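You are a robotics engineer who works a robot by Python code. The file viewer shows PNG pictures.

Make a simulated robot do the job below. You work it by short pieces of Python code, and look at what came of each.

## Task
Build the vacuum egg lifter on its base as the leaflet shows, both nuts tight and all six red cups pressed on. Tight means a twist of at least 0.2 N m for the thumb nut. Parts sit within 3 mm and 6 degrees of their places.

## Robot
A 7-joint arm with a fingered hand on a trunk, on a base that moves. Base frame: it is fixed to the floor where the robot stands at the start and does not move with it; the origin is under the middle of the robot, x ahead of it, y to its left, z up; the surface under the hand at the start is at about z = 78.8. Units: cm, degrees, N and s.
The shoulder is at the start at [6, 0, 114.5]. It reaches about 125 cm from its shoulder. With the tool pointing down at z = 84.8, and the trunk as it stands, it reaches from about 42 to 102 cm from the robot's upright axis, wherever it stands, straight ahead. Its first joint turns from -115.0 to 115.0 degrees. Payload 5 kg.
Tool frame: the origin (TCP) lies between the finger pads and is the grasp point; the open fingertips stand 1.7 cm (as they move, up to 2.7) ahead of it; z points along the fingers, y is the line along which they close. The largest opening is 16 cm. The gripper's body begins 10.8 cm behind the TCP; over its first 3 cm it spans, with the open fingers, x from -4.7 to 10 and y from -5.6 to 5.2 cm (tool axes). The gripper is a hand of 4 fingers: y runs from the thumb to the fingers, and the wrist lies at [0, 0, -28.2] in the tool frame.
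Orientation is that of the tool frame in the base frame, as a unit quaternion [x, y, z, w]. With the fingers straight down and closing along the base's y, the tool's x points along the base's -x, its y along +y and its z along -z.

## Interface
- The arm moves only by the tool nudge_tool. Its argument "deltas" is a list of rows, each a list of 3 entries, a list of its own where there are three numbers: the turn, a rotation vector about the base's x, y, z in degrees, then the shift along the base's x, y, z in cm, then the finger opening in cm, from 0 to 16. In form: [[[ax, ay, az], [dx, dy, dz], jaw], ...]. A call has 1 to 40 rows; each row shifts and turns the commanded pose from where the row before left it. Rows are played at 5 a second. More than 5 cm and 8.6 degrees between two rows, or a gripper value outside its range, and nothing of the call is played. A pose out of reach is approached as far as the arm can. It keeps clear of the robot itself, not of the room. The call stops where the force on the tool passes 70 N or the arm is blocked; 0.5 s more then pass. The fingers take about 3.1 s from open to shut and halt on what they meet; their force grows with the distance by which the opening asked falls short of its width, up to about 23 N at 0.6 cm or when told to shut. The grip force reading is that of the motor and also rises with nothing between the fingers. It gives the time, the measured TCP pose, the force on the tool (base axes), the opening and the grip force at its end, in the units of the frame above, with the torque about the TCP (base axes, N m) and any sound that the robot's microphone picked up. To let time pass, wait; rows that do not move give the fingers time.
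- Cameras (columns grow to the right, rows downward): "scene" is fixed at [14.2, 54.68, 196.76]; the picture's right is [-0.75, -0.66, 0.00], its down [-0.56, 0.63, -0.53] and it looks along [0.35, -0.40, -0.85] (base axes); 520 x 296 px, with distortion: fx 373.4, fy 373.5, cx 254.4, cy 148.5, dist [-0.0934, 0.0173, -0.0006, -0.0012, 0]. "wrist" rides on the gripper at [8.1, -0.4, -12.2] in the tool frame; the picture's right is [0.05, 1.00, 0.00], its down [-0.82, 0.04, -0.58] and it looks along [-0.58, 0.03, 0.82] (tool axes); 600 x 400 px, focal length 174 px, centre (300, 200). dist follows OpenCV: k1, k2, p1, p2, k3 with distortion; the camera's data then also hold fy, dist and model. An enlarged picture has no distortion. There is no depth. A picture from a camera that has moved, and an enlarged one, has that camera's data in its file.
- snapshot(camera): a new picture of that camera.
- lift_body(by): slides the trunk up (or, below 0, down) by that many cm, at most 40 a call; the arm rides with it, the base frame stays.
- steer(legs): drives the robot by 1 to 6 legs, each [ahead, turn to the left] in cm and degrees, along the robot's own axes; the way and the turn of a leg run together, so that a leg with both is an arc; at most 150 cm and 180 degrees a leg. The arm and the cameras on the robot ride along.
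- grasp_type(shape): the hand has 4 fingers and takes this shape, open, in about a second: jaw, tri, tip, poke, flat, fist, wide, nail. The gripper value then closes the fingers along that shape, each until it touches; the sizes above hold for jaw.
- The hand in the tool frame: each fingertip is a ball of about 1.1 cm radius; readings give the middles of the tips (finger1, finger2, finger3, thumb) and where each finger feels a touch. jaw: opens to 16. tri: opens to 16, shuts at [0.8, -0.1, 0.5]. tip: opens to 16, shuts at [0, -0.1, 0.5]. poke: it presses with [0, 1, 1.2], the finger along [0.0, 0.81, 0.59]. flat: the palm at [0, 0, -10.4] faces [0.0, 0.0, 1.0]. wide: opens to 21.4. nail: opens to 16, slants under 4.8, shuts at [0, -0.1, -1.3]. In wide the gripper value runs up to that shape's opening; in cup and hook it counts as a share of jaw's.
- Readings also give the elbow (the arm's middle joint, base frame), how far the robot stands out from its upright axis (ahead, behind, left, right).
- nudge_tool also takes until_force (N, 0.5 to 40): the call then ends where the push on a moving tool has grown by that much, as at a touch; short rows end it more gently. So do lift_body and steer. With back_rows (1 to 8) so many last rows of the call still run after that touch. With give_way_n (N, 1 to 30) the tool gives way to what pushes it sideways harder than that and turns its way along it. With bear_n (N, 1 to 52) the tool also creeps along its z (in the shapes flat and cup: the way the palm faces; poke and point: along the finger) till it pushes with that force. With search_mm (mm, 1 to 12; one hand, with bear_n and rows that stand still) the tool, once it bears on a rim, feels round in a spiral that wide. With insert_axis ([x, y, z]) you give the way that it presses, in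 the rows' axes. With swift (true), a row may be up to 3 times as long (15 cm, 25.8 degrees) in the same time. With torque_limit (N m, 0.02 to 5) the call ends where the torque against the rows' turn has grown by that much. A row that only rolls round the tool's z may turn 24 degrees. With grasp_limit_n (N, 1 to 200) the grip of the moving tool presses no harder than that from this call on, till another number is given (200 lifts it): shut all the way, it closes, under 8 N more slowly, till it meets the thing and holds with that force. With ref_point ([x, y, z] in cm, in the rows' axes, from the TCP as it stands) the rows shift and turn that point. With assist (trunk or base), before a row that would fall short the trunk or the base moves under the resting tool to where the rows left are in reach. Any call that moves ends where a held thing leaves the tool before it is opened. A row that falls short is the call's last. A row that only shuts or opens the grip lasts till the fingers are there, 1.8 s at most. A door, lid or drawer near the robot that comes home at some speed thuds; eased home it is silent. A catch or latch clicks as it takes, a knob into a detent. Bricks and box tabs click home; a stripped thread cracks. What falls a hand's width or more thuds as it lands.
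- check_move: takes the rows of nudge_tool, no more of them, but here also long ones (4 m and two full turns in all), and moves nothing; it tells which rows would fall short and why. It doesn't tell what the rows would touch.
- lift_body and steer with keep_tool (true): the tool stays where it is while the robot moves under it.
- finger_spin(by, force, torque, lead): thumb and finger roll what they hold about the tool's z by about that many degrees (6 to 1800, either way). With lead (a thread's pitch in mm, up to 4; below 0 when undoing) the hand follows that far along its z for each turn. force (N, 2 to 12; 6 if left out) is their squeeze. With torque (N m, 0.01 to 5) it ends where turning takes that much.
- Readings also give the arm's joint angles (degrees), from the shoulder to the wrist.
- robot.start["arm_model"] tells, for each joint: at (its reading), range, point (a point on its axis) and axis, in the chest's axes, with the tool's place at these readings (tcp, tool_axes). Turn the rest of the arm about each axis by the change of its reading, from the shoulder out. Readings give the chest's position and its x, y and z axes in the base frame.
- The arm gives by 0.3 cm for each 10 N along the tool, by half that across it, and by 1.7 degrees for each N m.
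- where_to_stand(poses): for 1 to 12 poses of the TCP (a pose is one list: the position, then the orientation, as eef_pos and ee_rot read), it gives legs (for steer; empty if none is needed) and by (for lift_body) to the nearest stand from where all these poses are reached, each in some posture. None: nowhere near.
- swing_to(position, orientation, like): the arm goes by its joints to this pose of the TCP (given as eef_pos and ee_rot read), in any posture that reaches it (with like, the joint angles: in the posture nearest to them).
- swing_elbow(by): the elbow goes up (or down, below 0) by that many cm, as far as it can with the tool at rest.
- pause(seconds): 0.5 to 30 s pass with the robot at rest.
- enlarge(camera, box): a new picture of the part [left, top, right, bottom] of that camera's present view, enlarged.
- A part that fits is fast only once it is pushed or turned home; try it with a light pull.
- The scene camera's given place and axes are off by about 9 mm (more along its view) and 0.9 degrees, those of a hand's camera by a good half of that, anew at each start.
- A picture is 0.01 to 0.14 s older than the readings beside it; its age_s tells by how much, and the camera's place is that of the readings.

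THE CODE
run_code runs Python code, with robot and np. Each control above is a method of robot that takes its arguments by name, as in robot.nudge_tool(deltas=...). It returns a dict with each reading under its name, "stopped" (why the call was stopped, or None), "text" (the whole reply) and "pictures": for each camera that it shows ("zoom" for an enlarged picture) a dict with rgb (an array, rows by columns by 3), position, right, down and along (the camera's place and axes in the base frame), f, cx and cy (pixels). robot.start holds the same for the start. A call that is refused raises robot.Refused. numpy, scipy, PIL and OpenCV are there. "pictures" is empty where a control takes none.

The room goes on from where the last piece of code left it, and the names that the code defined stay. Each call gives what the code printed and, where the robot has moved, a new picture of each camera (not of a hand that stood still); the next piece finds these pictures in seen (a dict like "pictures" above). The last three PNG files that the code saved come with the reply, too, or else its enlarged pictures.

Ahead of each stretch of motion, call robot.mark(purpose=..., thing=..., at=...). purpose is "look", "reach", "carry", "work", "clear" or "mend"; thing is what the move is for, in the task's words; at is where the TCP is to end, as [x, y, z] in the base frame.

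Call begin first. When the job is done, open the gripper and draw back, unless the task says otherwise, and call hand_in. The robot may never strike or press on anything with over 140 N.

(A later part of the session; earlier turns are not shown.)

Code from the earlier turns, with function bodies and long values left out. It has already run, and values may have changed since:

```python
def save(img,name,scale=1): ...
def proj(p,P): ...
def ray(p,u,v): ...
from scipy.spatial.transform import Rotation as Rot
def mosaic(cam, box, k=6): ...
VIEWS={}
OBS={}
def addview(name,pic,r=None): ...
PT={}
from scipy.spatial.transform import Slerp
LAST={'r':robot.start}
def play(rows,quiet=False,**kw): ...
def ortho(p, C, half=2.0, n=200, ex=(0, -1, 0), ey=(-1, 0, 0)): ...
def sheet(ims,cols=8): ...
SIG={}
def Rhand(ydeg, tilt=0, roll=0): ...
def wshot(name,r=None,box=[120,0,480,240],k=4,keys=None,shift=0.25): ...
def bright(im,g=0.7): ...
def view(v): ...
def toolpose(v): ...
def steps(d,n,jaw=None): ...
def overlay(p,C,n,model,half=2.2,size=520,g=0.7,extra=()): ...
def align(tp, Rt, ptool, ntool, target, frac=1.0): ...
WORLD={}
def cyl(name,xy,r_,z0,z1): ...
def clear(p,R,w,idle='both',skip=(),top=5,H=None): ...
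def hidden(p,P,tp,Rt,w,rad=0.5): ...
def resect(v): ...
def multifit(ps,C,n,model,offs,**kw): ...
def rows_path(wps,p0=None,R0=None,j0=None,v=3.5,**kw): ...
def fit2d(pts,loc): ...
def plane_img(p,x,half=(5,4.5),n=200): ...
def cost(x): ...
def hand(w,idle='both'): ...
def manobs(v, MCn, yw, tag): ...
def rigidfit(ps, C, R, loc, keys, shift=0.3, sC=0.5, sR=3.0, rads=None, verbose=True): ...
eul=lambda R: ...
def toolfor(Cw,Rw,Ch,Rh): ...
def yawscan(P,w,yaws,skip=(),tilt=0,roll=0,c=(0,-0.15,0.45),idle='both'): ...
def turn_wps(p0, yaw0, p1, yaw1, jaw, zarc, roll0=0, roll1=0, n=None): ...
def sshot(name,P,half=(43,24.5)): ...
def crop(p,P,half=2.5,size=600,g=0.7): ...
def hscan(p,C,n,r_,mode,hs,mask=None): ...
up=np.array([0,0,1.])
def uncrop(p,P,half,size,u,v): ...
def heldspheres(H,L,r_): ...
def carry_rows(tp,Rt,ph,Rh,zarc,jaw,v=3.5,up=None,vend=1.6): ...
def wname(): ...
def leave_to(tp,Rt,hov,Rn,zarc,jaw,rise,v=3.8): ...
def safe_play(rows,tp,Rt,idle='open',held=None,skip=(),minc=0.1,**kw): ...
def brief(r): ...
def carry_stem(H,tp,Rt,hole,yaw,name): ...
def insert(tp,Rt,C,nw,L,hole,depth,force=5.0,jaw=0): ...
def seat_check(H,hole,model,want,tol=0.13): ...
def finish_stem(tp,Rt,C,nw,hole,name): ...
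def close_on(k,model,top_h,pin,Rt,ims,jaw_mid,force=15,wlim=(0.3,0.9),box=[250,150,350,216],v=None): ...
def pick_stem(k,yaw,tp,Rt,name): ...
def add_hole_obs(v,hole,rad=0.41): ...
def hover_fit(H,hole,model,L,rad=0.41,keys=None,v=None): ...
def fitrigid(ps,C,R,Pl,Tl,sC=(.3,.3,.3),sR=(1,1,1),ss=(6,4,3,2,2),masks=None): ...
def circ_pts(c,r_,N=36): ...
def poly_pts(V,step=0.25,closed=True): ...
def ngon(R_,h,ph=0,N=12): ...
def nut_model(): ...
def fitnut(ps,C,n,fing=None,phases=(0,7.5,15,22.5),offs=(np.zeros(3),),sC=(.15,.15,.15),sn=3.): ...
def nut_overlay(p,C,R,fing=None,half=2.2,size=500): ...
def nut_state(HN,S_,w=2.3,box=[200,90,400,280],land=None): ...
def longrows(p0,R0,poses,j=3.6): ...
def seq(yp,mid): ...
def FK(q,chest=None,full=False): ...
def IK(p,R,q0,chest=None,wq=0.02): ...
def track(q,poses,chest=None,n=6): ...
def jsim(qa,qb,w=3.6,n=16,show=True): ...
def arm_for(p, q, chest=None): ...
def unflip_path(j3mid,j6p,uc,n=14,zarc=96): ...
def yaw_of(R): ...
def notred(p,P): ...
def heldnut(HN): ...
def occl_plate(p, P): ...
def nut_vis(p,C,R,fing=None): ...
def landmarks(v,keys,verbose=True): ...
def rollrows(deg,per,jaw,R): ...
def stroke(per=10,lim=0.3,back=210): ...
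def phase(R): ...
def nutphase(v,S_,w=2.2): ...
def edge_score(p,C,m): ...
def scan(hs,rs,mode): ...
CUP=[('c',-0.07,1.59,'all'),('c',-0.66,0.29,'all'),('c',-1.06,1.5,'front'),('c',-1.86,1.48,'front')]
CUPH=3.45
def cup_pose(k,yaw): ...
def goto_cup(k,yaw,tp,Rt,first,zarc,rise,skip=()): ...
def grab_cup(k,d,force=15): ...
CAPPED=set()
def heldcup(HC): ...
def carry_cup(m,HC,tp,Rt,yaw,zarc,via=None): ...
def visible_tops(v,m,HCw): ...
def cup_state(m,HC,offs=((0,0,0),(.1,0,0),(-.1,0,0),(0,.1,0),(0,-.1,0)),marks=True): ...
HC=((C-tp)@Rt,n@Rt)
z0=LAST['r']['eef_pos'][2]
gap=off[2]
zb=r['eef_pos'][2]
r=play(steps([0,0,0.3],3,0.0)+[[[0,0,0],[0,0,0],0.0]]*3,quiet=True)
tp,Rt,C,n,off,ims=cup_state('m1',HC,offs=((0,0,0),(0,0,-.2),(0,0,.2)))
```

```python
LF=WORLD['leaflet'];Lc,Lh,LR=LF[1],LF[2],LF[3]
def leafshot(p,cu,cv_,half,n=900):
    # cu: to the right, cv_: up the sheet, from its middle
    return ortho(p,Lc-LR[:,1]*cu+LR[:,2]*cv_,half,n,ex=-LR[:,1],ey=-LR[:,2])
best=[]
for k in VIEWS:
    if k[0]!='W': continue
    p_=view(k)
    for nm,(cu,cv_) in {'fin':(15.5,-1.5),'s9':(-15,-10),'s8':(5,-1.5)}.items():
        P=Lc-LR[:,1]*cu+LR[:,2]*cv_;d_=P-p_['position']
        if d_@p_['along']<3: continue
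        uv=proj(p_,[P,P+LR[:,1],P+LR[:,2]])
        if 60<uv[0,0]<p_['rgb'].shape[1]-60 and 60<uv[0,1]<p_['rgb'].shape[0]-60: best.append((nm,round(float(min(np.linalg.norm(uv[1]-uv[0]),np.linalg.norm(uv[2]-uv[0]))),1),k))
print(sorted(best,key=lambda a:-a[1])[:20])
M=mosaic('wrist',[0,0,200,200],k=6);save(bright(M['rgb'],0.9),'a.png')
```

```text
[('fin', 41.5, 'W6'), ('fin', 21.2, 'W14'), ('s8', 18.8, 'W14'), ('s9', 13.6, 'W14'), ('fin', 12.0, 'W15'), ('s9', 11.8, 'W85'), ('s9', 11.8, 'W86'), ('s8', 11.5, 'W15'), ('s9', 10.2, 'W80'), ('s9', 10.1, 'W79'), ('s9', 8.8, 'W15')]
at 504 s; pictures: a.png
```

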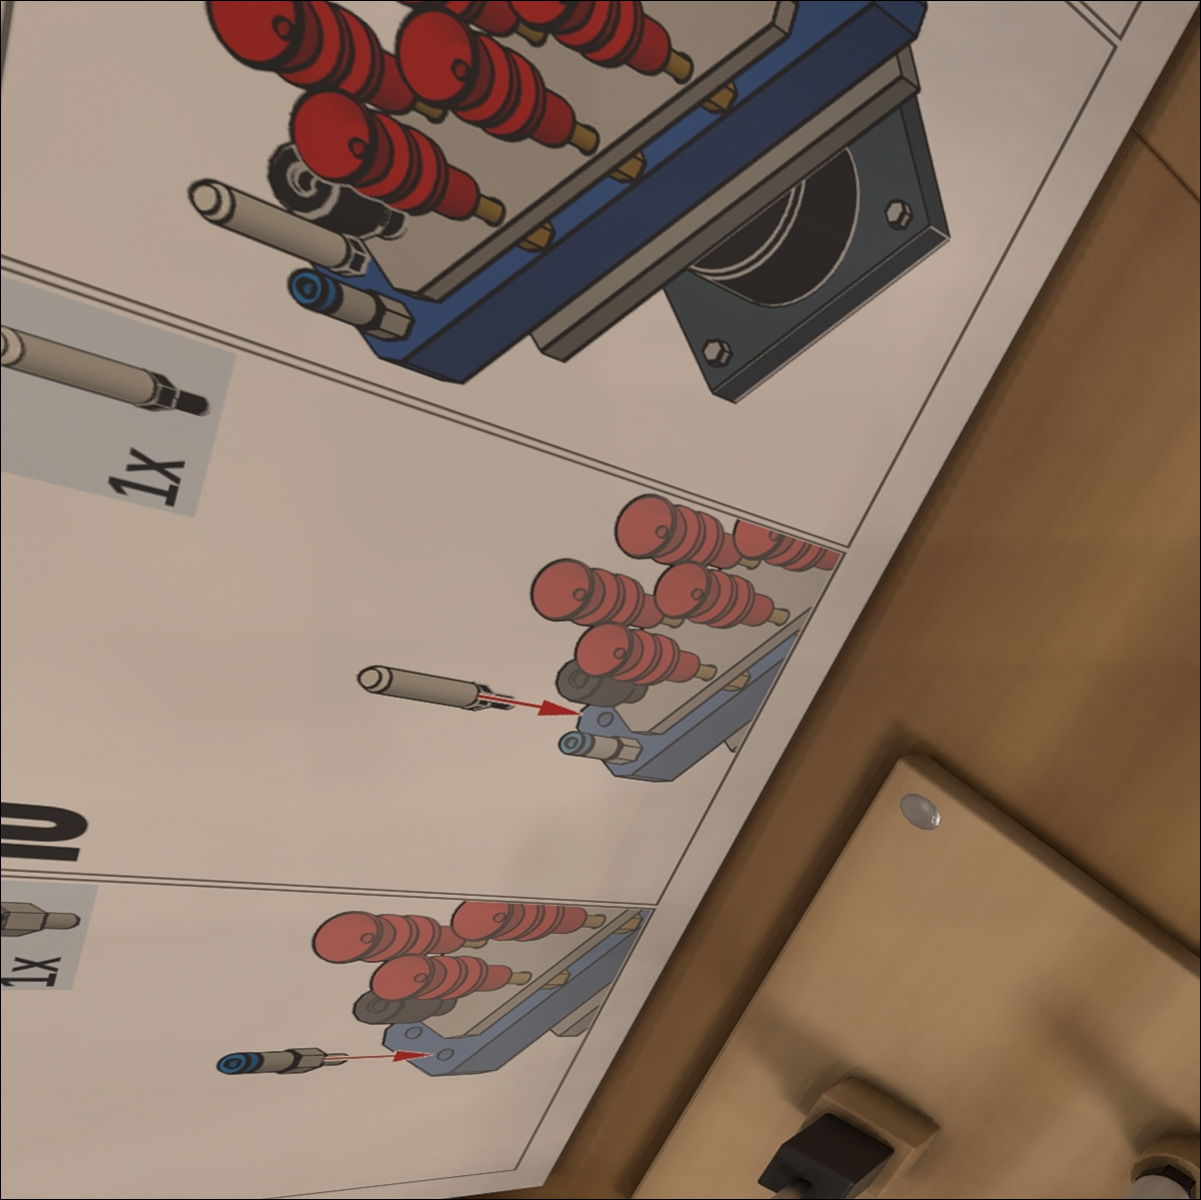

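```python
addview('Wleaf',M,LAST['r']);pl=view('Wleaf')
def leafuv(p,u,v_):
    d_=ray(p,u,v_);t_=((Lc-p['position'])@LR[:,0])/(d_@LR[:,0]);P=p['position']+d_*t_-Lc;return -P@LR[:,1],P@LR[:,2]
cu,cv_=leafuv(pl,450,130);print(cu,cv_)
save(bright(leafshot(pl,cu,cv_,2.0,1200),0.8),'a.png')
```

```text
3.635477245806951 -8.410406003720322
at 504 s; pictures: a.png
```

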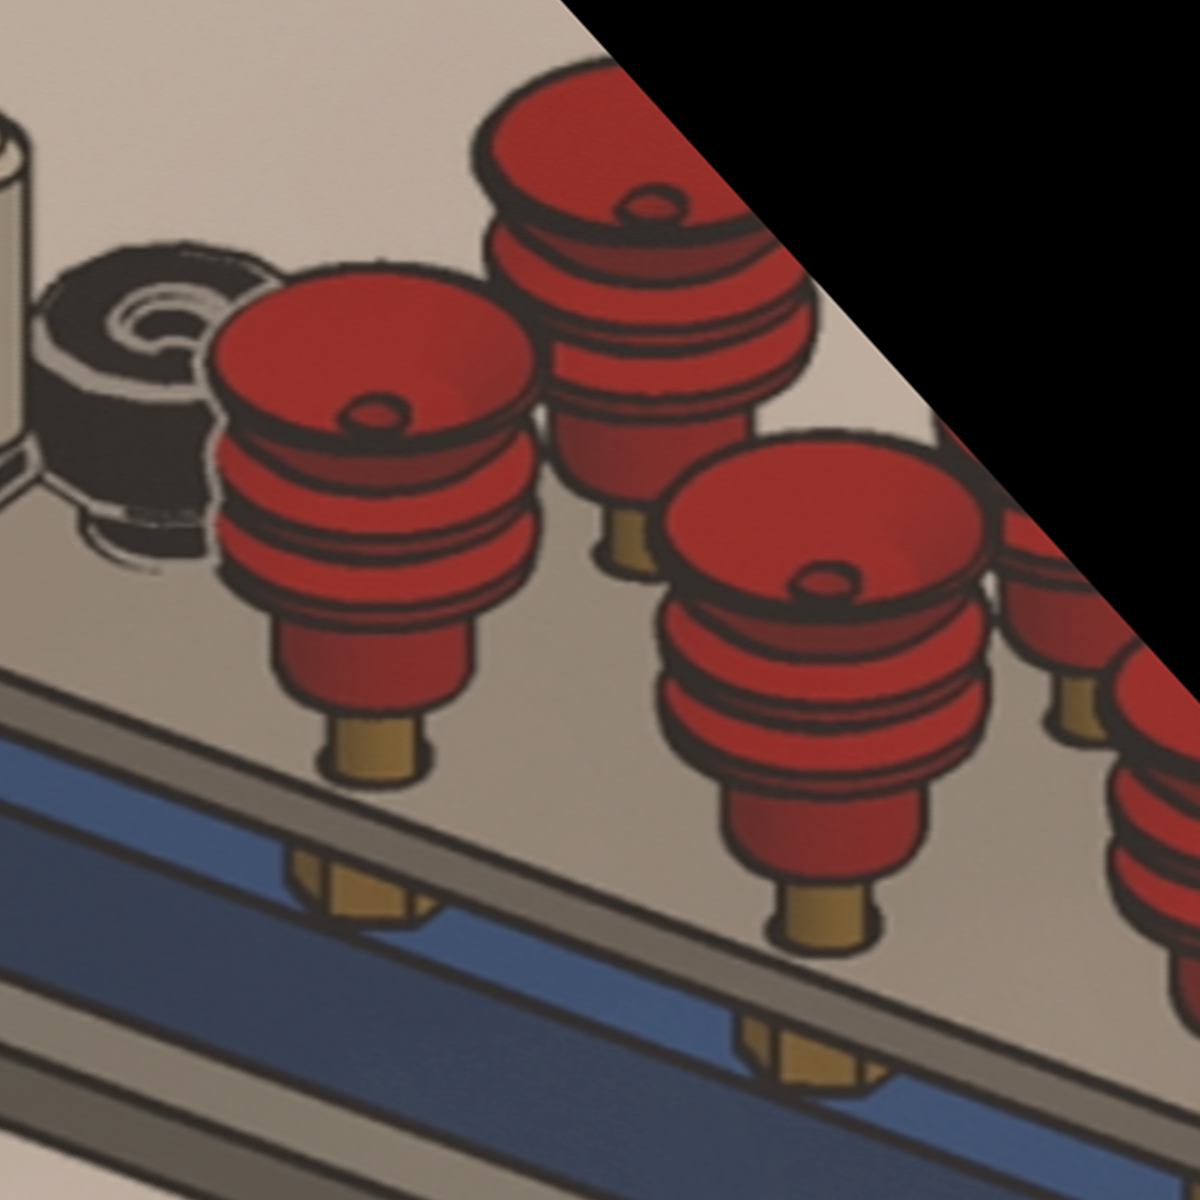

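```python
def release_cup(m,tp,C):
    CAPPED.add(m);cyl('cup_'+m,PT['top_'+m],1.59,88.8,91.3);cyl('cupn_'+m,PT['top_'+m],0.87,87.8,88.8)
    robot.mark(purpose='clear',thing='red cup',at=(tp+[0,0,2.8]).round(1).tolist())
    return [[[0,0,0],[0,0,-0.05],3.2],[[0,0,0],[0,0,0.1],3.7]]
def fetch_cup(k,yaw,m_prev,tp,Rt,C):
    first=release_cup(m_prev,tp,C)
    tp,Rt,d,im=goto_cup(k,yaw,tp,Rt,first,94.6,2.7,skip=('cup_'+m_prev,))
    r=grab_cup(k,d)
    if not 2.2<r['width']<3.2: save(im,'a.png');raise RuntimeError('grip')
    v=wname();p=wshot(v,box=[250,150,350,216],k=6);tp,Rt=toolpose(v);s=sshot('S'+v[1:],tp)
    C,n,q=multifit([p,s],tp+Rt@np.array([0,0,-.15]),up,CUP,[np.array([a,b,0]) for a in (-.12,0,.12) for b in (-.12,0,.12)],sn=3,sC=(.3,.3,.2),ss=(4,3,2))
    HC=((C-tp)@Rt,n@Rt);print('in hand',HC,round(q,2))
    if q<0.5: save(sheet([im,overlay(p,C,n,CUP,3.2,400)]),'a.png');raise RuntimeError('fit')
    return tp,Rt,HC
tp,Rt,HC=fetch_cup('c5',-148,'m1',tp,Rt,C)
r=carry_cup('m2',HC,tp,Rt,-149,94.0)
tp,Rt,C,n,off,ims=cup_state('m2',HC);save(sheet(ims),'a.png')
```

```text
15 [(0.71, ('thumbtip', 'c5'), 14), (0.93, ('fingertip', 'c5'), 14), (1.2, ('thumbtip', 'cupn_m1'), 0)] every row is in reach
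c5 cup seen [ 0.015 -0.009 -0.064] [ 0.004 -0.004  1.   ] 0.92 tcp-hov [ 0.097 -0.047  0.208] [-9.6, 39.6, -41.2, 128.0, 48.5, 31.1, 78.7]
{'t': 510.6, 'eef_pos': [50.05, -21.82, 83.05], 'wrist_force': [-0.2, 0.1, -0.3], 'mean force': [0.19, 0.26, 0.15], 'width': 2.55, 'gripper_force': 14.5, 'touch': [None, [0.18, 1.6, 0.47], None, [-0.12, -1.45, 0.34]]}
in hand (array([ 0.039,  0.024, -0.221]), array([ 0.007,  0.043, -0.999])) 0.73
12 [(-0.34, ('held', 'c5peg'), 0), (0.48, ('held', 'st_m2_s'), 11), (1.15, ('thumbtip', 'cup_m1'), 11)] every row is in reach
Traceback (most recent call last):
  File "code151", line 16, in <module>
    r=carry_cup('m2',HC,tp,Rt,-149,94.0)
  File "code145", line 11, in carry_cup
    r=safe_play(rows,tp,Rt,'down',held=heldcup(HC),minc=0.15);brief(r)
  File "code77", line 13, in safe_play
    if not t.startswith('every') or (pc and pc[0][0]<minc): raise RuntimeError('path not clear')
                                                            ^^^^^^^^^^^^^^^^^^^^^^^^^^^^^^^^^^^^
RuntimeError: path not clear
at 511 s; pictures: scene, wrist, 1423_zoom.png, 1424_zoom.png, 1425_zoom.png
```

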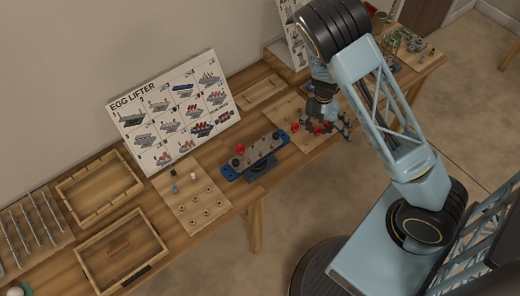

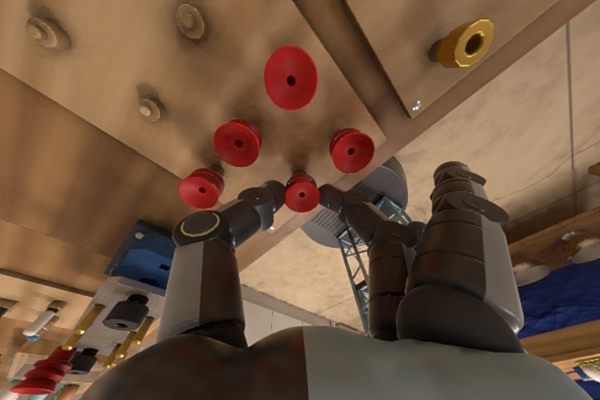

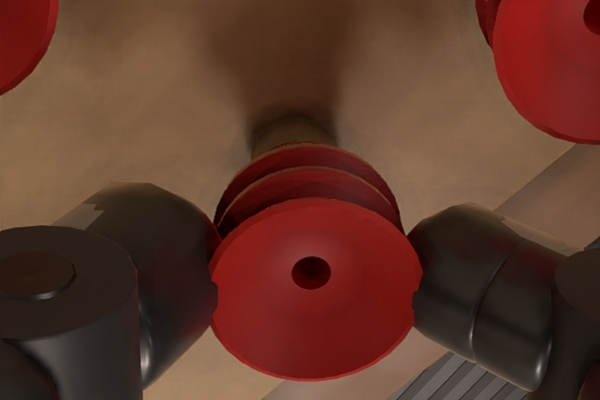

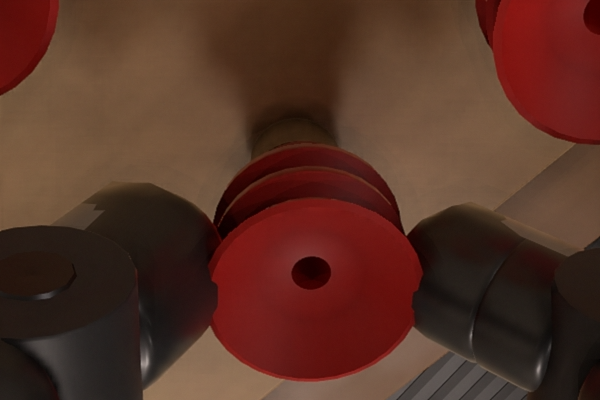

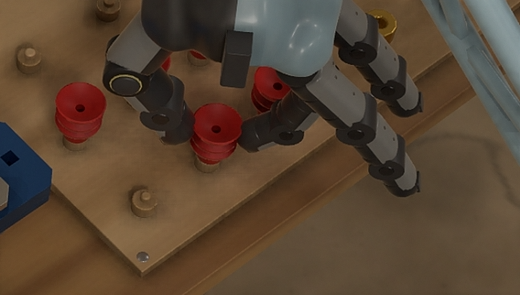

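```python
def carry_cup(k,m,HC,tp,Rt,yaw,zarc,via=None):
    ph,Rh=align(tp,Rhand(yaw,0,2.5),HC[0]-CUPH*HC[1],HC[1],PT['top_'+m]+[0,0,0.55])
    lift=[[[0,0,0],[0,0,z],0.0] for z in (0.45,1.1)];t1=tp+[0,0,1.55]
    sl_=Slerp([0,1],Rot.from_matrix([Rt,Rh]));d=ph-t1
    a=t1+[0,0,2.0];b=t1+d*0.1;b[2]=zarc-3.0;c=t1+d*0.4;c[2]=zarc;e=t1+d*0.9;e[2]=max(zarc-0.3,ph[2]+0.7)
    if via is not None: c[:2]+=via;e[:2]+=np.array(via)*0.4
    W_=[(a,Rt,0.0,2.0),(b,sl_(.2).as_matrix(),0.0),(c,sl_(.7).as_matrix(),0.0),(e,Rh,0.0),(ph+[0,0,0.5],Rh,0.0,2.0),(ph,Rh,0.0,1.0)]
    rows=lift+rows_path(W_,p0=t1,R0=Rt,v=3.6,round_=0.2)
    robot.mark(purpose='carry',thing='red cup',at=(ph-[0,0,1.8]).round(1).tolist())
    r=safe_play(rows,tp,Rt,'down',held=heldcup(HC),skip=(k+'peg',),minc=0.15);brief(r)
    return r
r=carry_cup('c5','m2',HC,tp,Rt,-149,94.0)
tp,Rt,C,n,off,ims=cup_state('m2',HC);save(sheet(ims),'a.png')
```

```text
14 [(0.48, ('held', 'st_m2_s'), 13), (1.14, ('held', 'rtray'), 0), (1.15, ('thumbtip', 'cup_m1'), 13)] every row is in reach
{'t': 513.9, 'eef_pos': [61.54, 2.12, 92.84], 'wrist_force': [0.7, -0.5, 0.4], 'width': 2.54, 'gripper_force': 14.9, 'touch': [None, [0.11, 1.49, 0.55], None, [-0.12, -1.46, 0.31]]}
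top_m3 [-0.01 -0.05  0.  ] 0.88
top_m4 [ 0.02 -0.07  0.  ] 0.75
top_m6 [-0.02 -0.05  0.  ] 0.86
W107 marks ['top_m3', 'top_m4', 'top_m6'] shift [0.019 0.042 0.012] | in tool [ 0.049  0.028 -0.222] [ 0.011  0.044 -0.999] 0.56 | bottom-stem [0.006 0.222 0.54 ] axis [ 0.002 -0.006  1.   ]
at 514 s; pictures: scene, wrist, a.png
```

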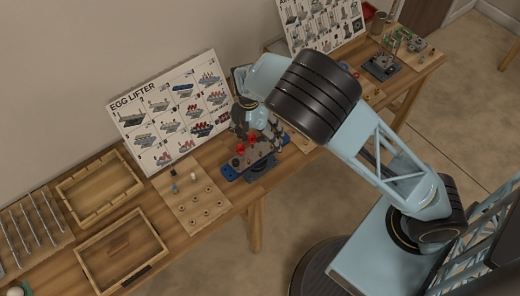

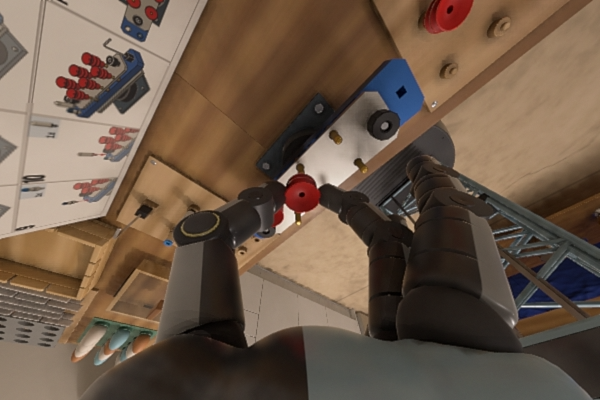

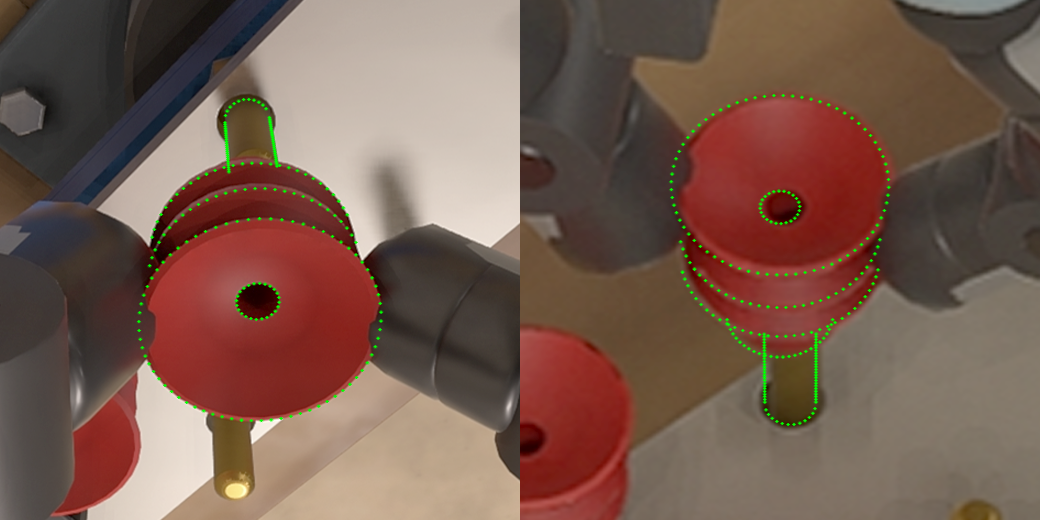

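```python
Z5=[[0,0,0],[0,0,0],0.0]
def press_cup(m,tp,Rt,C,n,off):
    HC=((C-tp)@Rt,n@Rt);z0=LAST['r']['eef_pos'][2];gap=off[2]
    robot.mark(purpose='work',thing='red cup, press onto its stem',at=(tp-off-[0,0,1.27]).round(1).tolist())
    rot=[0,0,0];d=-off.copy();d[2]=-(gap-0.3)
    if n[2]<np.cos(np.radians(1.3)):
        p2,R2=align(tp,Rt,HC[0]-CUPH*HC[1],HC[1],PT['top_'+m]+[0,0,0.3]);rot=np.degrees(Rot.from_matrix(R2@Rt.T).as_rotvec()).tolist();d=p2-tp
    r=play([[rot,d.tolist(),0.0]]+steps([0,0,-1.3],5,0.0),quiet=True,until_force=5.0)
    dep=z0-r['eef_pos'][2]-gap;print('slid on',round(dep,2),r['wrist_force'])
    if dep<0.6: raise RuntimeError('did not slide on')
    r=play(steps([0,0,-1.6],10,0.0),quiet=True,until_force=15.0,grasp_limit_n=200);zb=r['eef_pos'][2]
    print('pressed',round(z0-zb-gap,2),r['wrist_force'],r.get('sound'),bool(r['stopped']))
    r=play(steps([0,0,0.33],2,0.0)+[Z5]*2,quiet=True);print('pull',r.get('mean force'),'rose',round(r['eef_pos'][2]-zb,2))
    tp,Rt,C,n,off,ims=cup_state(m,HC,offs=((0,0,0),(0,0,-.15),(.08,0,0)))
    ok=off[2]<-1.1 and r['mean force'][2]<-1.2
    return tp,Rt,C,ims,ok
tp,Rt,C,ims2,ok=press_cup('m2',tp,Rt,C,n,off);print(ok);save(sheet(ims2),'a.png')
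```

```text
slid on 1.09 [0.4, 0.3, -0.1]
STOPPED: stopped in row 8: the force on the tool changed by as much as was asked; the commanded pose now lies on the row's line, as far along as the tool got
pressed 1.32 [-0.3, 0.5, 4.3] None True
pull [0.44, 0.44, -4.01] rose -0.03
top_m3 [ 0.01 -0.12  0.  ] 0.93
top_m4 [ 0.08 -0.18 -0.  ] 0.74
top_m6 [ 0.02 -0.11 -0.  ] 0.81
W108 marks ['top_m3', 'top_m4', 'top_m6'] shift [0.022 0.108 0.047] | in tool [ 0.061  0.109 -0.255] [ 0.028  0.068 -0.997] 0.69 | bottom-stem [-0.039 -0.106 -1.273] axis [-0.009 -0.03   1.   ]
True
at 518 s; pictures: scene, wrist, a.png
```

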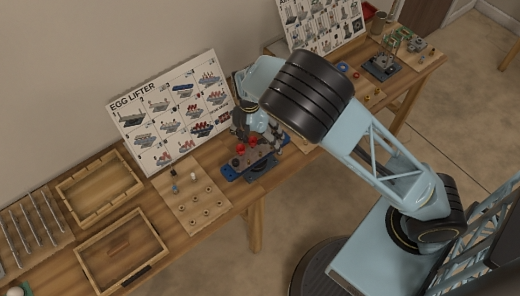

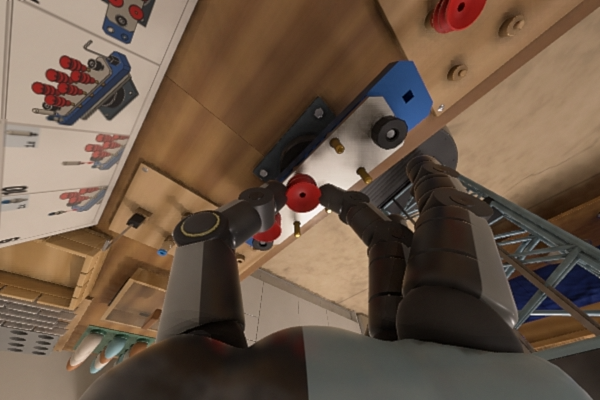

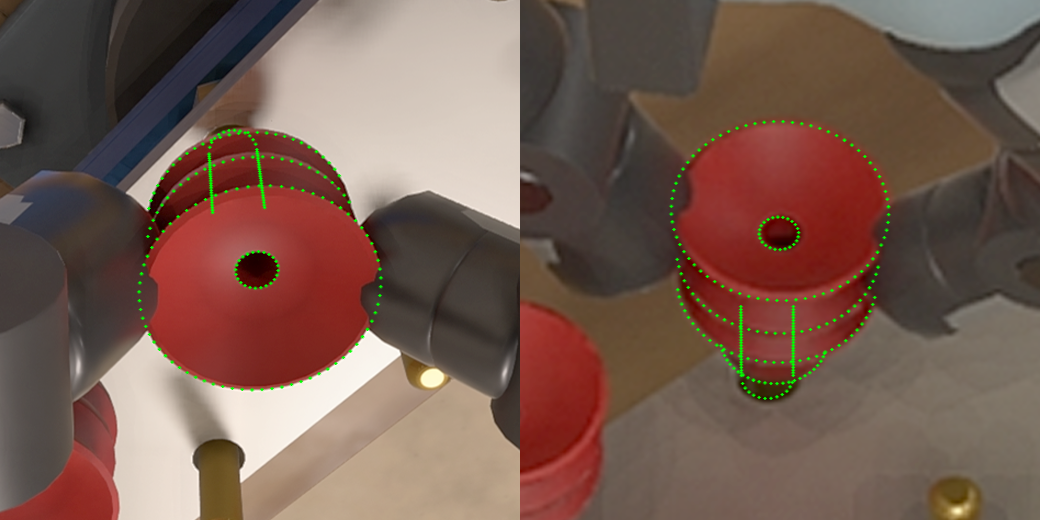

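```python
def capped_fit(v,keys,ims=None):
    p=view(v);s=view('S'+v[1:])
    for m in keys:
        C0=PT['top_'+m]+[0,0,CUPH-1.27];ps_=[]
        for q_ in (p,s):
            uv=proj(q_,C0)[0]
            if 60<uv[0]<q_['rgb'].shape[1]-60 and 60<uv[1]<q_['rgb'].shape[0]-60: ps_.append(q_)
        if not ps_: continue
        C,n,q=multifit(ps_,C0,up,CUP,[np.array([a,b,0]) for a in (-.12,0,.12) for b in (-.12,0,.12)],sn=2,sC=(.3,.3,.15),ss=(4,3,2));print('cup',m,'top off',C-C0,'axis',n,round(q,2),len(ps_))
        if ims is not None: ims+= [overlay(q_,C,n,CUP,2.6,300) for q_ in ps_]
tp,Rt,HC=fetch_cup('c6',-147,'m2',tp,Rt,C)
r=carry_cup('c6','m3',HC,tp,Rt,-149,94.0)
tp,Rt,C,n,off,ims=cup_state('m3',HC);save(sheet(ims),'a.png')
```

```text
16 [(0.71, ('thumbtip', 'c6'), 15), (0.93, ('fingertip', 'c6'), 15), (0.93, ('thumbtip', 'cup_m1'), 0)] every row is in reach
c6 cup seen [-0.    -0.057 -0.031] [ 0.004 -0.002  1.   ] 0.92 tcp-hov [-0.074 -0.108  0.079] [-2.8, 40.3, -40.6, 126.1, 48.1, 31.3, 72.7]
{'t': 525.3, 'eef_pos': [49.14, -27.11, 83.23], 'wrist_force': [-0.1, 0.1, 0.3], 'mean force': [0.19, 0.02, 0.06], 'width': 2.74, 'gripper_force': 14.8, 'touch': [None, [0.16, 1.61, 0.47], None, [-0.02, -1.53, 0.35]]}
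in hand (array([ 0.042,  0.104, -0.112]), array([ 0.011,  0.068, -0.998])) 0.56
14 [(0.48, ('held', 'st_m3_s'), 13), (1.15, ('thumbtip', 'cup_m2'), 13), (1.16, ('held', 'nutR'), 10)] every row is in reach
{'t': 528.6, 'eef_pos': [60.72, -2.97, 92.81], 'wrist_force': [-0.9, -0.1, 0.7], 'width': 2.74, 'gripper_force': 15.2, 'touch': [None, [0.09, 1.58, 0.54], None, [0.0, -1.58, 0.4]]}
top_m4 [ 0.01 -0.05 -0.  ] 0.82
top_m5 [-0.   -0.01  0.  ] 0.79
W111 marks ['top_m4', 'top_m5'] shift [0.008 0.009 0.013] | in tool [ 0.083  0.116 -0.143] [ 0.02   0.08  -0.997] 0.65 | bottom-stem [-0.041 -0.016  0.44 ] axis [-0.005 -0.013  1.   ]
at 529 s; pictures: scene, wrist, a.png
```

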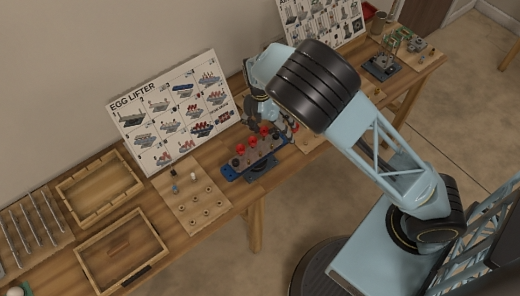

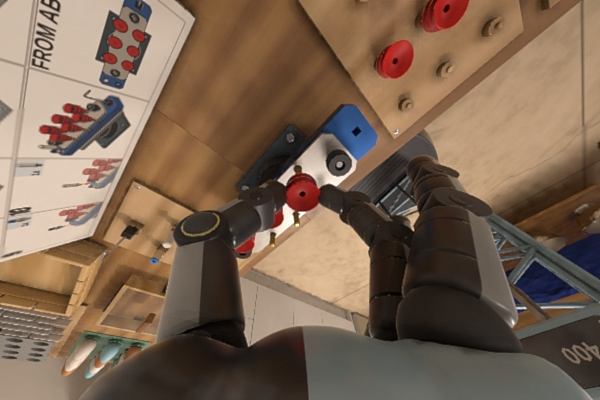

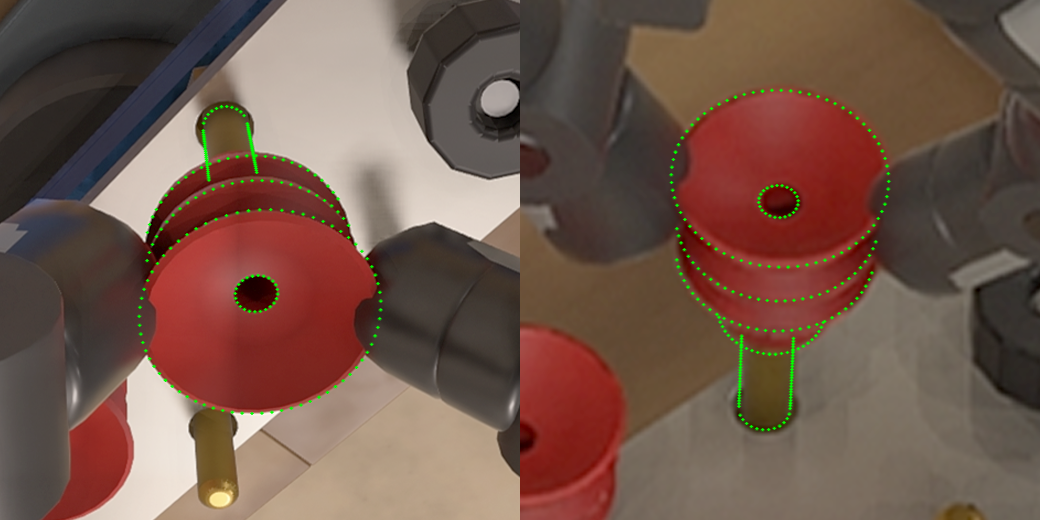

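```python
tp,Rt,C,ims2,ok=press_cup('m3',tp,Rt,C,n,off);print(ok);save(sheet(ims2),'b.png')
if ok:
    tp,Rt,HC=fetch_cup('c1',-145,'m3',tp,Rt,C)
    r=carry_cup('c1','m4',HC,tp,Rt,-141,94.5,via=(-1.6,0))
    tp,Rt,C,n,off,ims=cup_state('m4',HC);save(sheet(ims),'a.png')
```

```text
slid on 0.98 [0.2, 0.4, 0.2]
STOPPED: stopped in row 8: the force on the tool changed by as much as was asked; the commanded pose now lies on the row's line, as far along as the tool got
pressed 1.24 [-0.4, -0.6, 3.5] None True
pull [-0.76, -0.29, -4.57] rose 0.07
top_m4 [ 0.01 -0.02  0.  ] 0.88
top_m5 [ 0. -0.  0.] 0.78
W112 marks ['top_m4', 'top_m5'] shift [-0.001  0.002  0.008] | in tool [ 0.045  0.103 -0.08 ] [ 0.019  0.061 -0.998] 0.75 | bottom-stem [-0.01  -0.002 -1.26 ] axis [ 0.012 -0.001  1.   ]
True
11 [(0.7, ('thumbtip', 'c1'), 10), (0.82, ('thumbtip', 'cup_m2'), 0), (0.88, ('fingertip', 'nutR'), 1)] every row is in reach
c1 cup seen [-0.044 -0.03  -0.052] [ 0.005 -0.003  1.   ] 0.93 tcp-hov [-0.141 -0.05   0.08 ] [-15.6, 42.8, -41.0, 120.8, 45.8, 35.2, 87.4]
{'t': 538.8, 'eef_pos': [57.39, -17.67, 83.12], 'wrist_force': [-0.3, -0.5, 0.1], 'mean force': [0.01, -0.05, 0.02], 'width': 2.89, 'gripper_force': 15.0, 'touch': [None, [-0.09, 1.48, 0.42], None, [-0.17, -1.61, 0.42]]}
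in hand (array([-0.12 , -0.026, -0.142]), array([-0.   ,  0.077, -0.997])) 0.72
14 [(0.48, ('held', 'st_m4_s'), 13), (0.6, ('thumbtip', 'cup_m1'), 12), (1.06, ('thumbtip', 'cup_m3'), 8)] every row is in reach
{'t': 542.0, 'eef_pos': [58.21, 7.71, 93.06], 'wrist_force': [-0.1, 0.2, 0.1], 'width': 2.82, 'gripper_force': 14.7, 'touch': [None, [-0.08, 1.54, 0.42], None, [-0.13, -1.58, 0.37]]}
top_m5 [-0.01 -0.04  0.  ] 0.8
top_m6 [-0.04 -0.06  0.  ] 0.87
W115 marks ['top_m5', 'top_m6'] shift [ 0.019  0.038 -0.019] | in tool [-0.121  0.004 -0.104] [ 0.003  0.073 -0.997] 0.63 | bottom-stem [-0.026  0.152  0.563] axis [ 0.007 -0.007  1.   ]
at 542 s; pictures: scene, wrist, b.png, a.png
```

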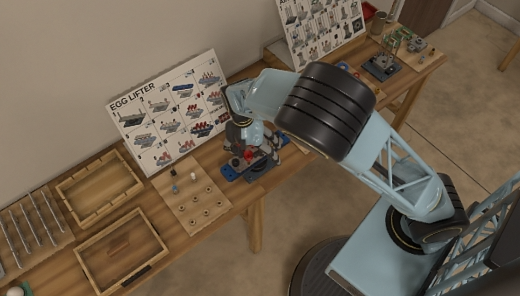

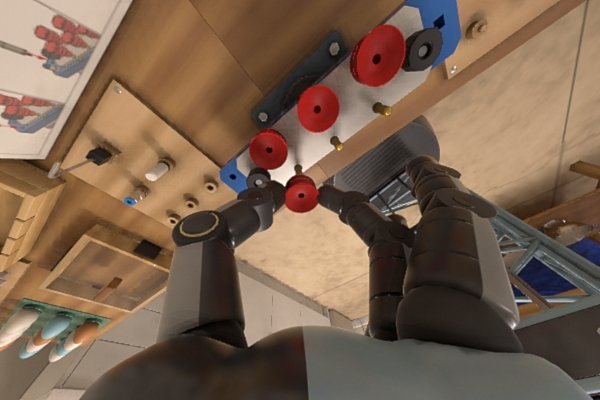

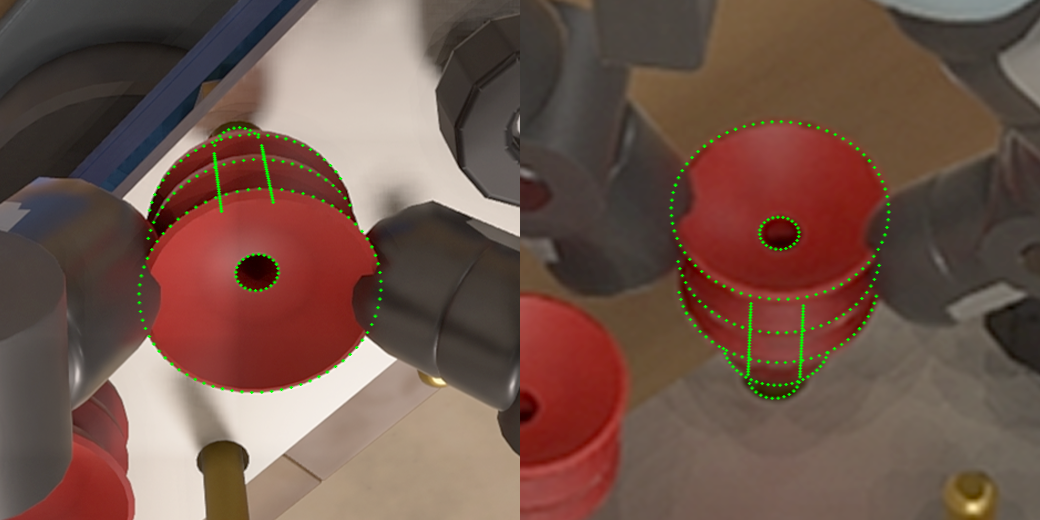

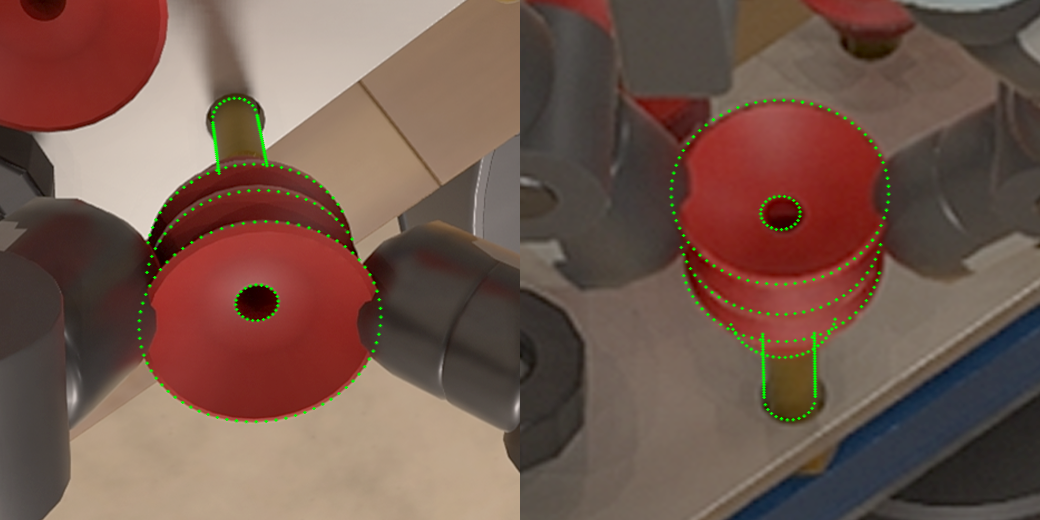

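```python
vv=wname();wshot(vv,box=[230,10,420,200],k=6);landmarks(vv,['top_m5','top_m6'],False);sshot('S'+vv[1:],PT['top_m2'])
for m in ('m1','m2','m3'):
    C0=PT['top_'+m]+[0,0,CUPH-1.27];Cc,nn_,q=multifit(view(vv),C0,up,CUP[:2],[np.array([a,b,0]) for a in (-.12,0,.12) for b in (-.12,0,.12)],sn=2,sC=(.3,.3,.15),ss=(4,3,2));print(m,Cc-C0,nn_,round(q,2))
pf=tp-off-[0,0,1.27];print(clear(pf,Rt,2.8,'both',skip=('st_m4_s',)),clear(pf,Rt,3.7,'both',skip=('st_m4_s',)))
tp,Rt,C,ims2,ok=press_cup('m4',tp,Rt,C,n,off);print(ok);save(sheet(ims2),'b.png')
```

```text
m1 [ 0.044 -0.049  0.021] [ 0.002 -0.01   1.   ] 0.96
m2 [ 0.011 -0.06   0.025] [ 0.006 -0.004  1.   ] 0.99
m3 [ 0.002 -0.019  0.026] [0.005 0.001 1.   ] 0.93
[(0.2, 'thumbtip', 'nutL'), (0.26, 'thumbtip', 'cup_m1'), (0.9, 'thumb', 'cup_m1'), (1.03, 'thumbtip', 'studL'), (1.46, 'thumbtip', 'cupn_m1')] [(-0.02, 'thumbtip', 'nutL'), (0.28, 'thumbtip', 'cup_m1'), (0.71, 'thumbtip', 'studL'), (0.96, 'thumb', 'cup_m1'), (1.44, 'thumbtip', 'cupn_m1')]
slid on 1.07 [-0.4, -0.3, 0.5]
STOPPED: stopped in row 8: the force on the tool changed by as much as was asked; the commanded pose now lies on the row's line, as far along as the tool got
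pressed 1.41 [-1.0, -0.3, 3.7] None True
pull [0.5, 0.06, -4.48] rose -0.03
top_m5 [ 0.07 -0.07  0.  ] 0.86
W117 marks ['top_m5'] shift [-0.037  0.069  0.034] | in tool [-0.129  0.018 -0.142] [-0.008  0.07  -0.997] 0.67 | bottom-stem [-0.019  0.012 -1.261] axis [0.002 0.002 1.   ]
True
at 547 s; pictures: scene, wrist, b.png
```

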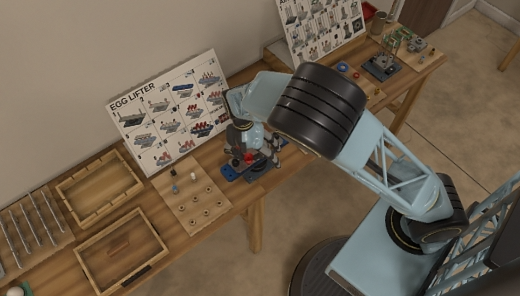

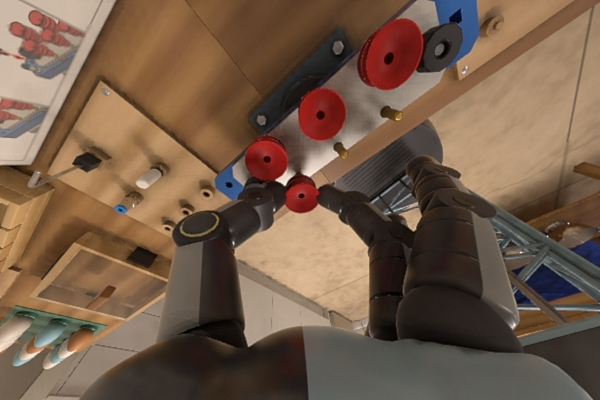

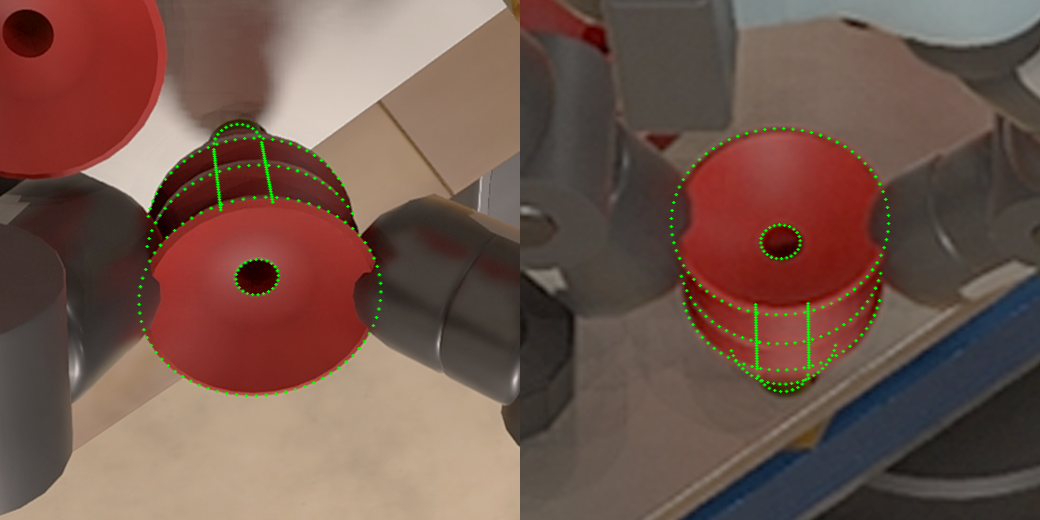

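```python
for m,o in (('m1',(.044,-.049)),('m2',(.011,-.06)),('m3',(.002,-.019))): PT['ch_'+m]=PT['top_'+m]+[o[0],o[1],CUPH-1.27-0.66+0.02]
def cup_marks(v):
    p=view(v);tp,Rt=toolpose(v);ks=[]
    for m in ('m1','m2','m3'):
        k='ch_'+m;uv=proj(p,PT[k])[0]
        if not(130<uv[0]<p['rgb'].shape[1]-130 and 130<uv[1]<p['rgb'].shape[0]-130) or hidden(p,PT[k],tp,Rt,2.8): continue
        Cc,nn_,q=multifit(p,PT[k]+[0,0,.66],up,CUP[:2],[np.array([a,b,0]) for a in (-.12,0,.12) for b in (-.12,0,.12)],sn=0.05,sC=(.3,.3,.002),ss=(4,3,2))
        print(k,np.round(Cc-PT[k]-[0,0,.66],2),round(q,2))
        if q>0.8: OBS.setdefault(k,{})[v]=proj(p,Cc-[0,0,.66])[0];SIG[k,v]=2.0;ks.append(k)
    if ks: resect(v)
    return ks
def cup_state(m,HC,offs=((0,0,0),(.1,0,0),(-.1,0,0),(0,.1,0),(0,-.1,0))):
    v=wname();p=wshot(v,box=[200,50,400,240],k=6);tp,Rt=toolpose(v);t0=tp.copy()
    ks=visible_tops(v,m,tp+Rt@HC[0])
    if ks: landmarks(v,ks,True)
    ks+=cup_marks(v);tp,Rt=toolpose(v)
    p=view(v);s=sshot('S'+v[1:],tp)
    C,n,q=multifit([p,s],tp+Rt@HC[0],Rt@HC[1],CUP,[Rt@np.array(o) for o in offs],sn=3,sC=(.2,.2,.2),ss=(4,3,2))
    off=C-CUPH*n-PT['top_'+m]
    print(v,'marks',ks,'shift',tp-t0,'| in tool',(C-tp)@Rt,n@Rt,round(q,2),'| bottom-stem',off,'axis',n)
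    ex=[(PT['top_'+m],up,[('s',-0.3,-2.2,0.39),('c',-2.23,0.39,'front')])]
    M=CUP+[('c',-3.45,0.8,'front')]
    return tp,Rt,C,n,off,[overlay(p,C,n,CUP,3.4,520,extra=ex),overlay(s,C,n,M,3.8,520,extra=ex)]
def release_cup(m,tp,C):
    CAPPED.add(m);cyl('cup_'+m,PT['top_'+m],1.59,88.8,91.3);cyl('cupn_'+m,PT['top_'+m],0.87,87.8,88.8)
    robot.mark(purpose='clear',thing='red cup',at=(tp+[0,0,2.8]).round(1).tolist())
    return [[[0,0,0],[0,0,-0.03],3.3],[[0,0,0],[0,0,0.25],3.7]]
tp,Rt,HC=fetch_cup('c2',-146,'m4',tp,Rt,C)
r=carry_cup('c2','m5',HC,tp,Rt,-141,94.5,via=(-1.6,0))
tp,Rt,C,n,off,ims=cup_state('m5',HC);save(sheet(ims),'a.png')
```

```text
15 [(-0.02, ('thumbtip', 'nutL'), 0), (0.26, ('thumbtip', 'cup_m1'), 3), (0.71, ('thumbtip', 'c2'), 14)] every row is in reach
Traceback (most recent call last):
  File "code157", line 28, in <module>
    tp,Rt,HC=fetch_cup('c2',-146,'m4',tp,Rt,C)
             ~~~~~~~~~^^^^^^^^^^^^^^^^^^^^^^^^
  File "code151", line 7, in fetch_cup
    tp,Rt,d,im=goto_cup(k,yaw,tp,Rt,first,94.6,2.7,skip=('cup_'+m_prev,))
               ~~~~~~~~^^^^^^^^^^^^^^^^^^^^^^^^^^^^^^^^^^^^^^^^^^^^^^^^^^
  File "code143", line 10, in goto_cup
    r=safe_play(rows,tp,Rt,'open',skip=skip,minc=0.1)
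  File "code77", line 13, in safe_play
    if not t.startswith('every') or (pc and pc[0][0]<minc): raise RuntimeError('path not clear')
                                                            ^^^^^^^^^^^^^^^^^^^^^^^^^^^^^^^^^^^^
RuntimeError: path not clear
at 547 s; pictures: scene, wrist
```

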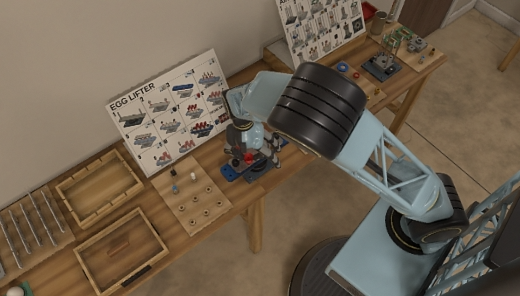

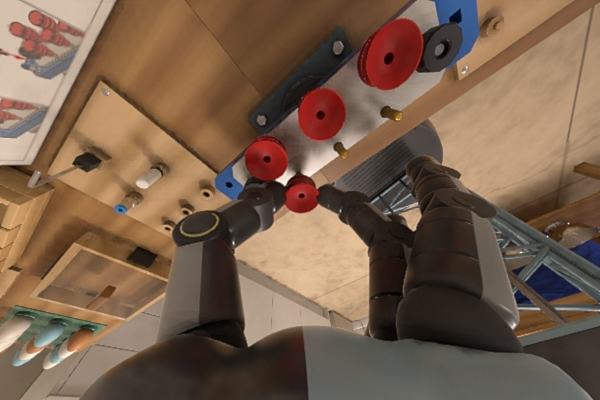

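```python
def release_cup(m,tp,C):
    CAPPED.add(m);cyl('cup_'+m,PT['top_'+m],1.59,88.8,91.3);cyl('cupn_'+m,PT['top_'+m],0.87,87.8,88.8)
    robot.mark(purpose='clear',thing='red cup',at=(tp+[0,0,2.8]).round(1).tolist())
    return [[[0,0,0],[0,0,0.0],3.2],[[0,0,0],[0,0,0.3],3.65]]
# the arm springs up about 0.15 as the pull ends
tp,Rt,HC=fetch_cup('c2',-146,'m4',tp+[0,0,0.15],Rt,C)
r=carry_cup('c2','m5',HC,tp,Rt,-141,94.5,via=(-1.6,0))
tp,Rt,C,n,off,ims=cup_state('m5',HC);save(sheet(ims),'a.png')
```

```text
15 [(0.17, ('thumbtip', 'nutL'), 0), (0.31, ('thumbtip', 'cup_m1'), 2), (0.71, ('thumbtip', 'c2'), 14)] every row is in reach
c2 cup seen [-0.004  0.008  0.012] [ 0.005 -0.001  1.   ] 0.91 tcp-hov [ 0.008 -0.091  0.12 ] [-9.6, 43.5, -40.8, 119.4, 45.6, 35.2, 82.9]
{'t': 553.1, 'eef_pos': [56.43, -22.9, 83.11], 'wrist_force': [0.1, -0.5, -0.8], 'mean force': [-0.13, -0.14, -0.16], 'width': 2.71, 'gripper_force': 15.1, 'touch': [None, [-0.05, 1.51, 0.54], None, [0.01, -1.56, 0.39]]}
in hand (array([ 0.01 ,  0.005, -0.271]), array([ 0.017,  0.059, -0.998])) 0.76
14 [(0.48, ('held', 'st_m5_s'), 13), (0.63, ('thumbtip', 'cup_m2'), 12), (0.85, ('thumbtip', 'cup_m4'), 13)] every row is in reach
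{'t': 556.2, 'eef_pos': [57.23, 2.69, 92.6], 'wrist_force': [0.6, -0.1, -1.2], 'width': 2.71, 'gripper_force': 14.7, 'touch': [None, [0.1, 1.45, 0.46], None, [-0.02, -1.58, 0.44]]}
top_m6 [-0.01 -0.06  0.  ] 0.88
ch_m1 [ 0.01 -0.03 -0.  ] 0.79
ch_m2 [ 0.01 -0.02 -0.  ] 0.98
ch_m3 [ 0.   -0.01 -0.  ] 0.93
W120 marks ['top_m6', 'ch_m2', 'ch_m3'] shift [0.011 0.056 0.002] | in tool [ 0.029  0.005 -0.293] [ 0.018  0.06  -0.998] 0.53 | bottom-stem [-0.036  0.061  0.378] axis [-0.    -0.003  1.   ]
at 556 s; pictures: scene, wrist, a.png
```

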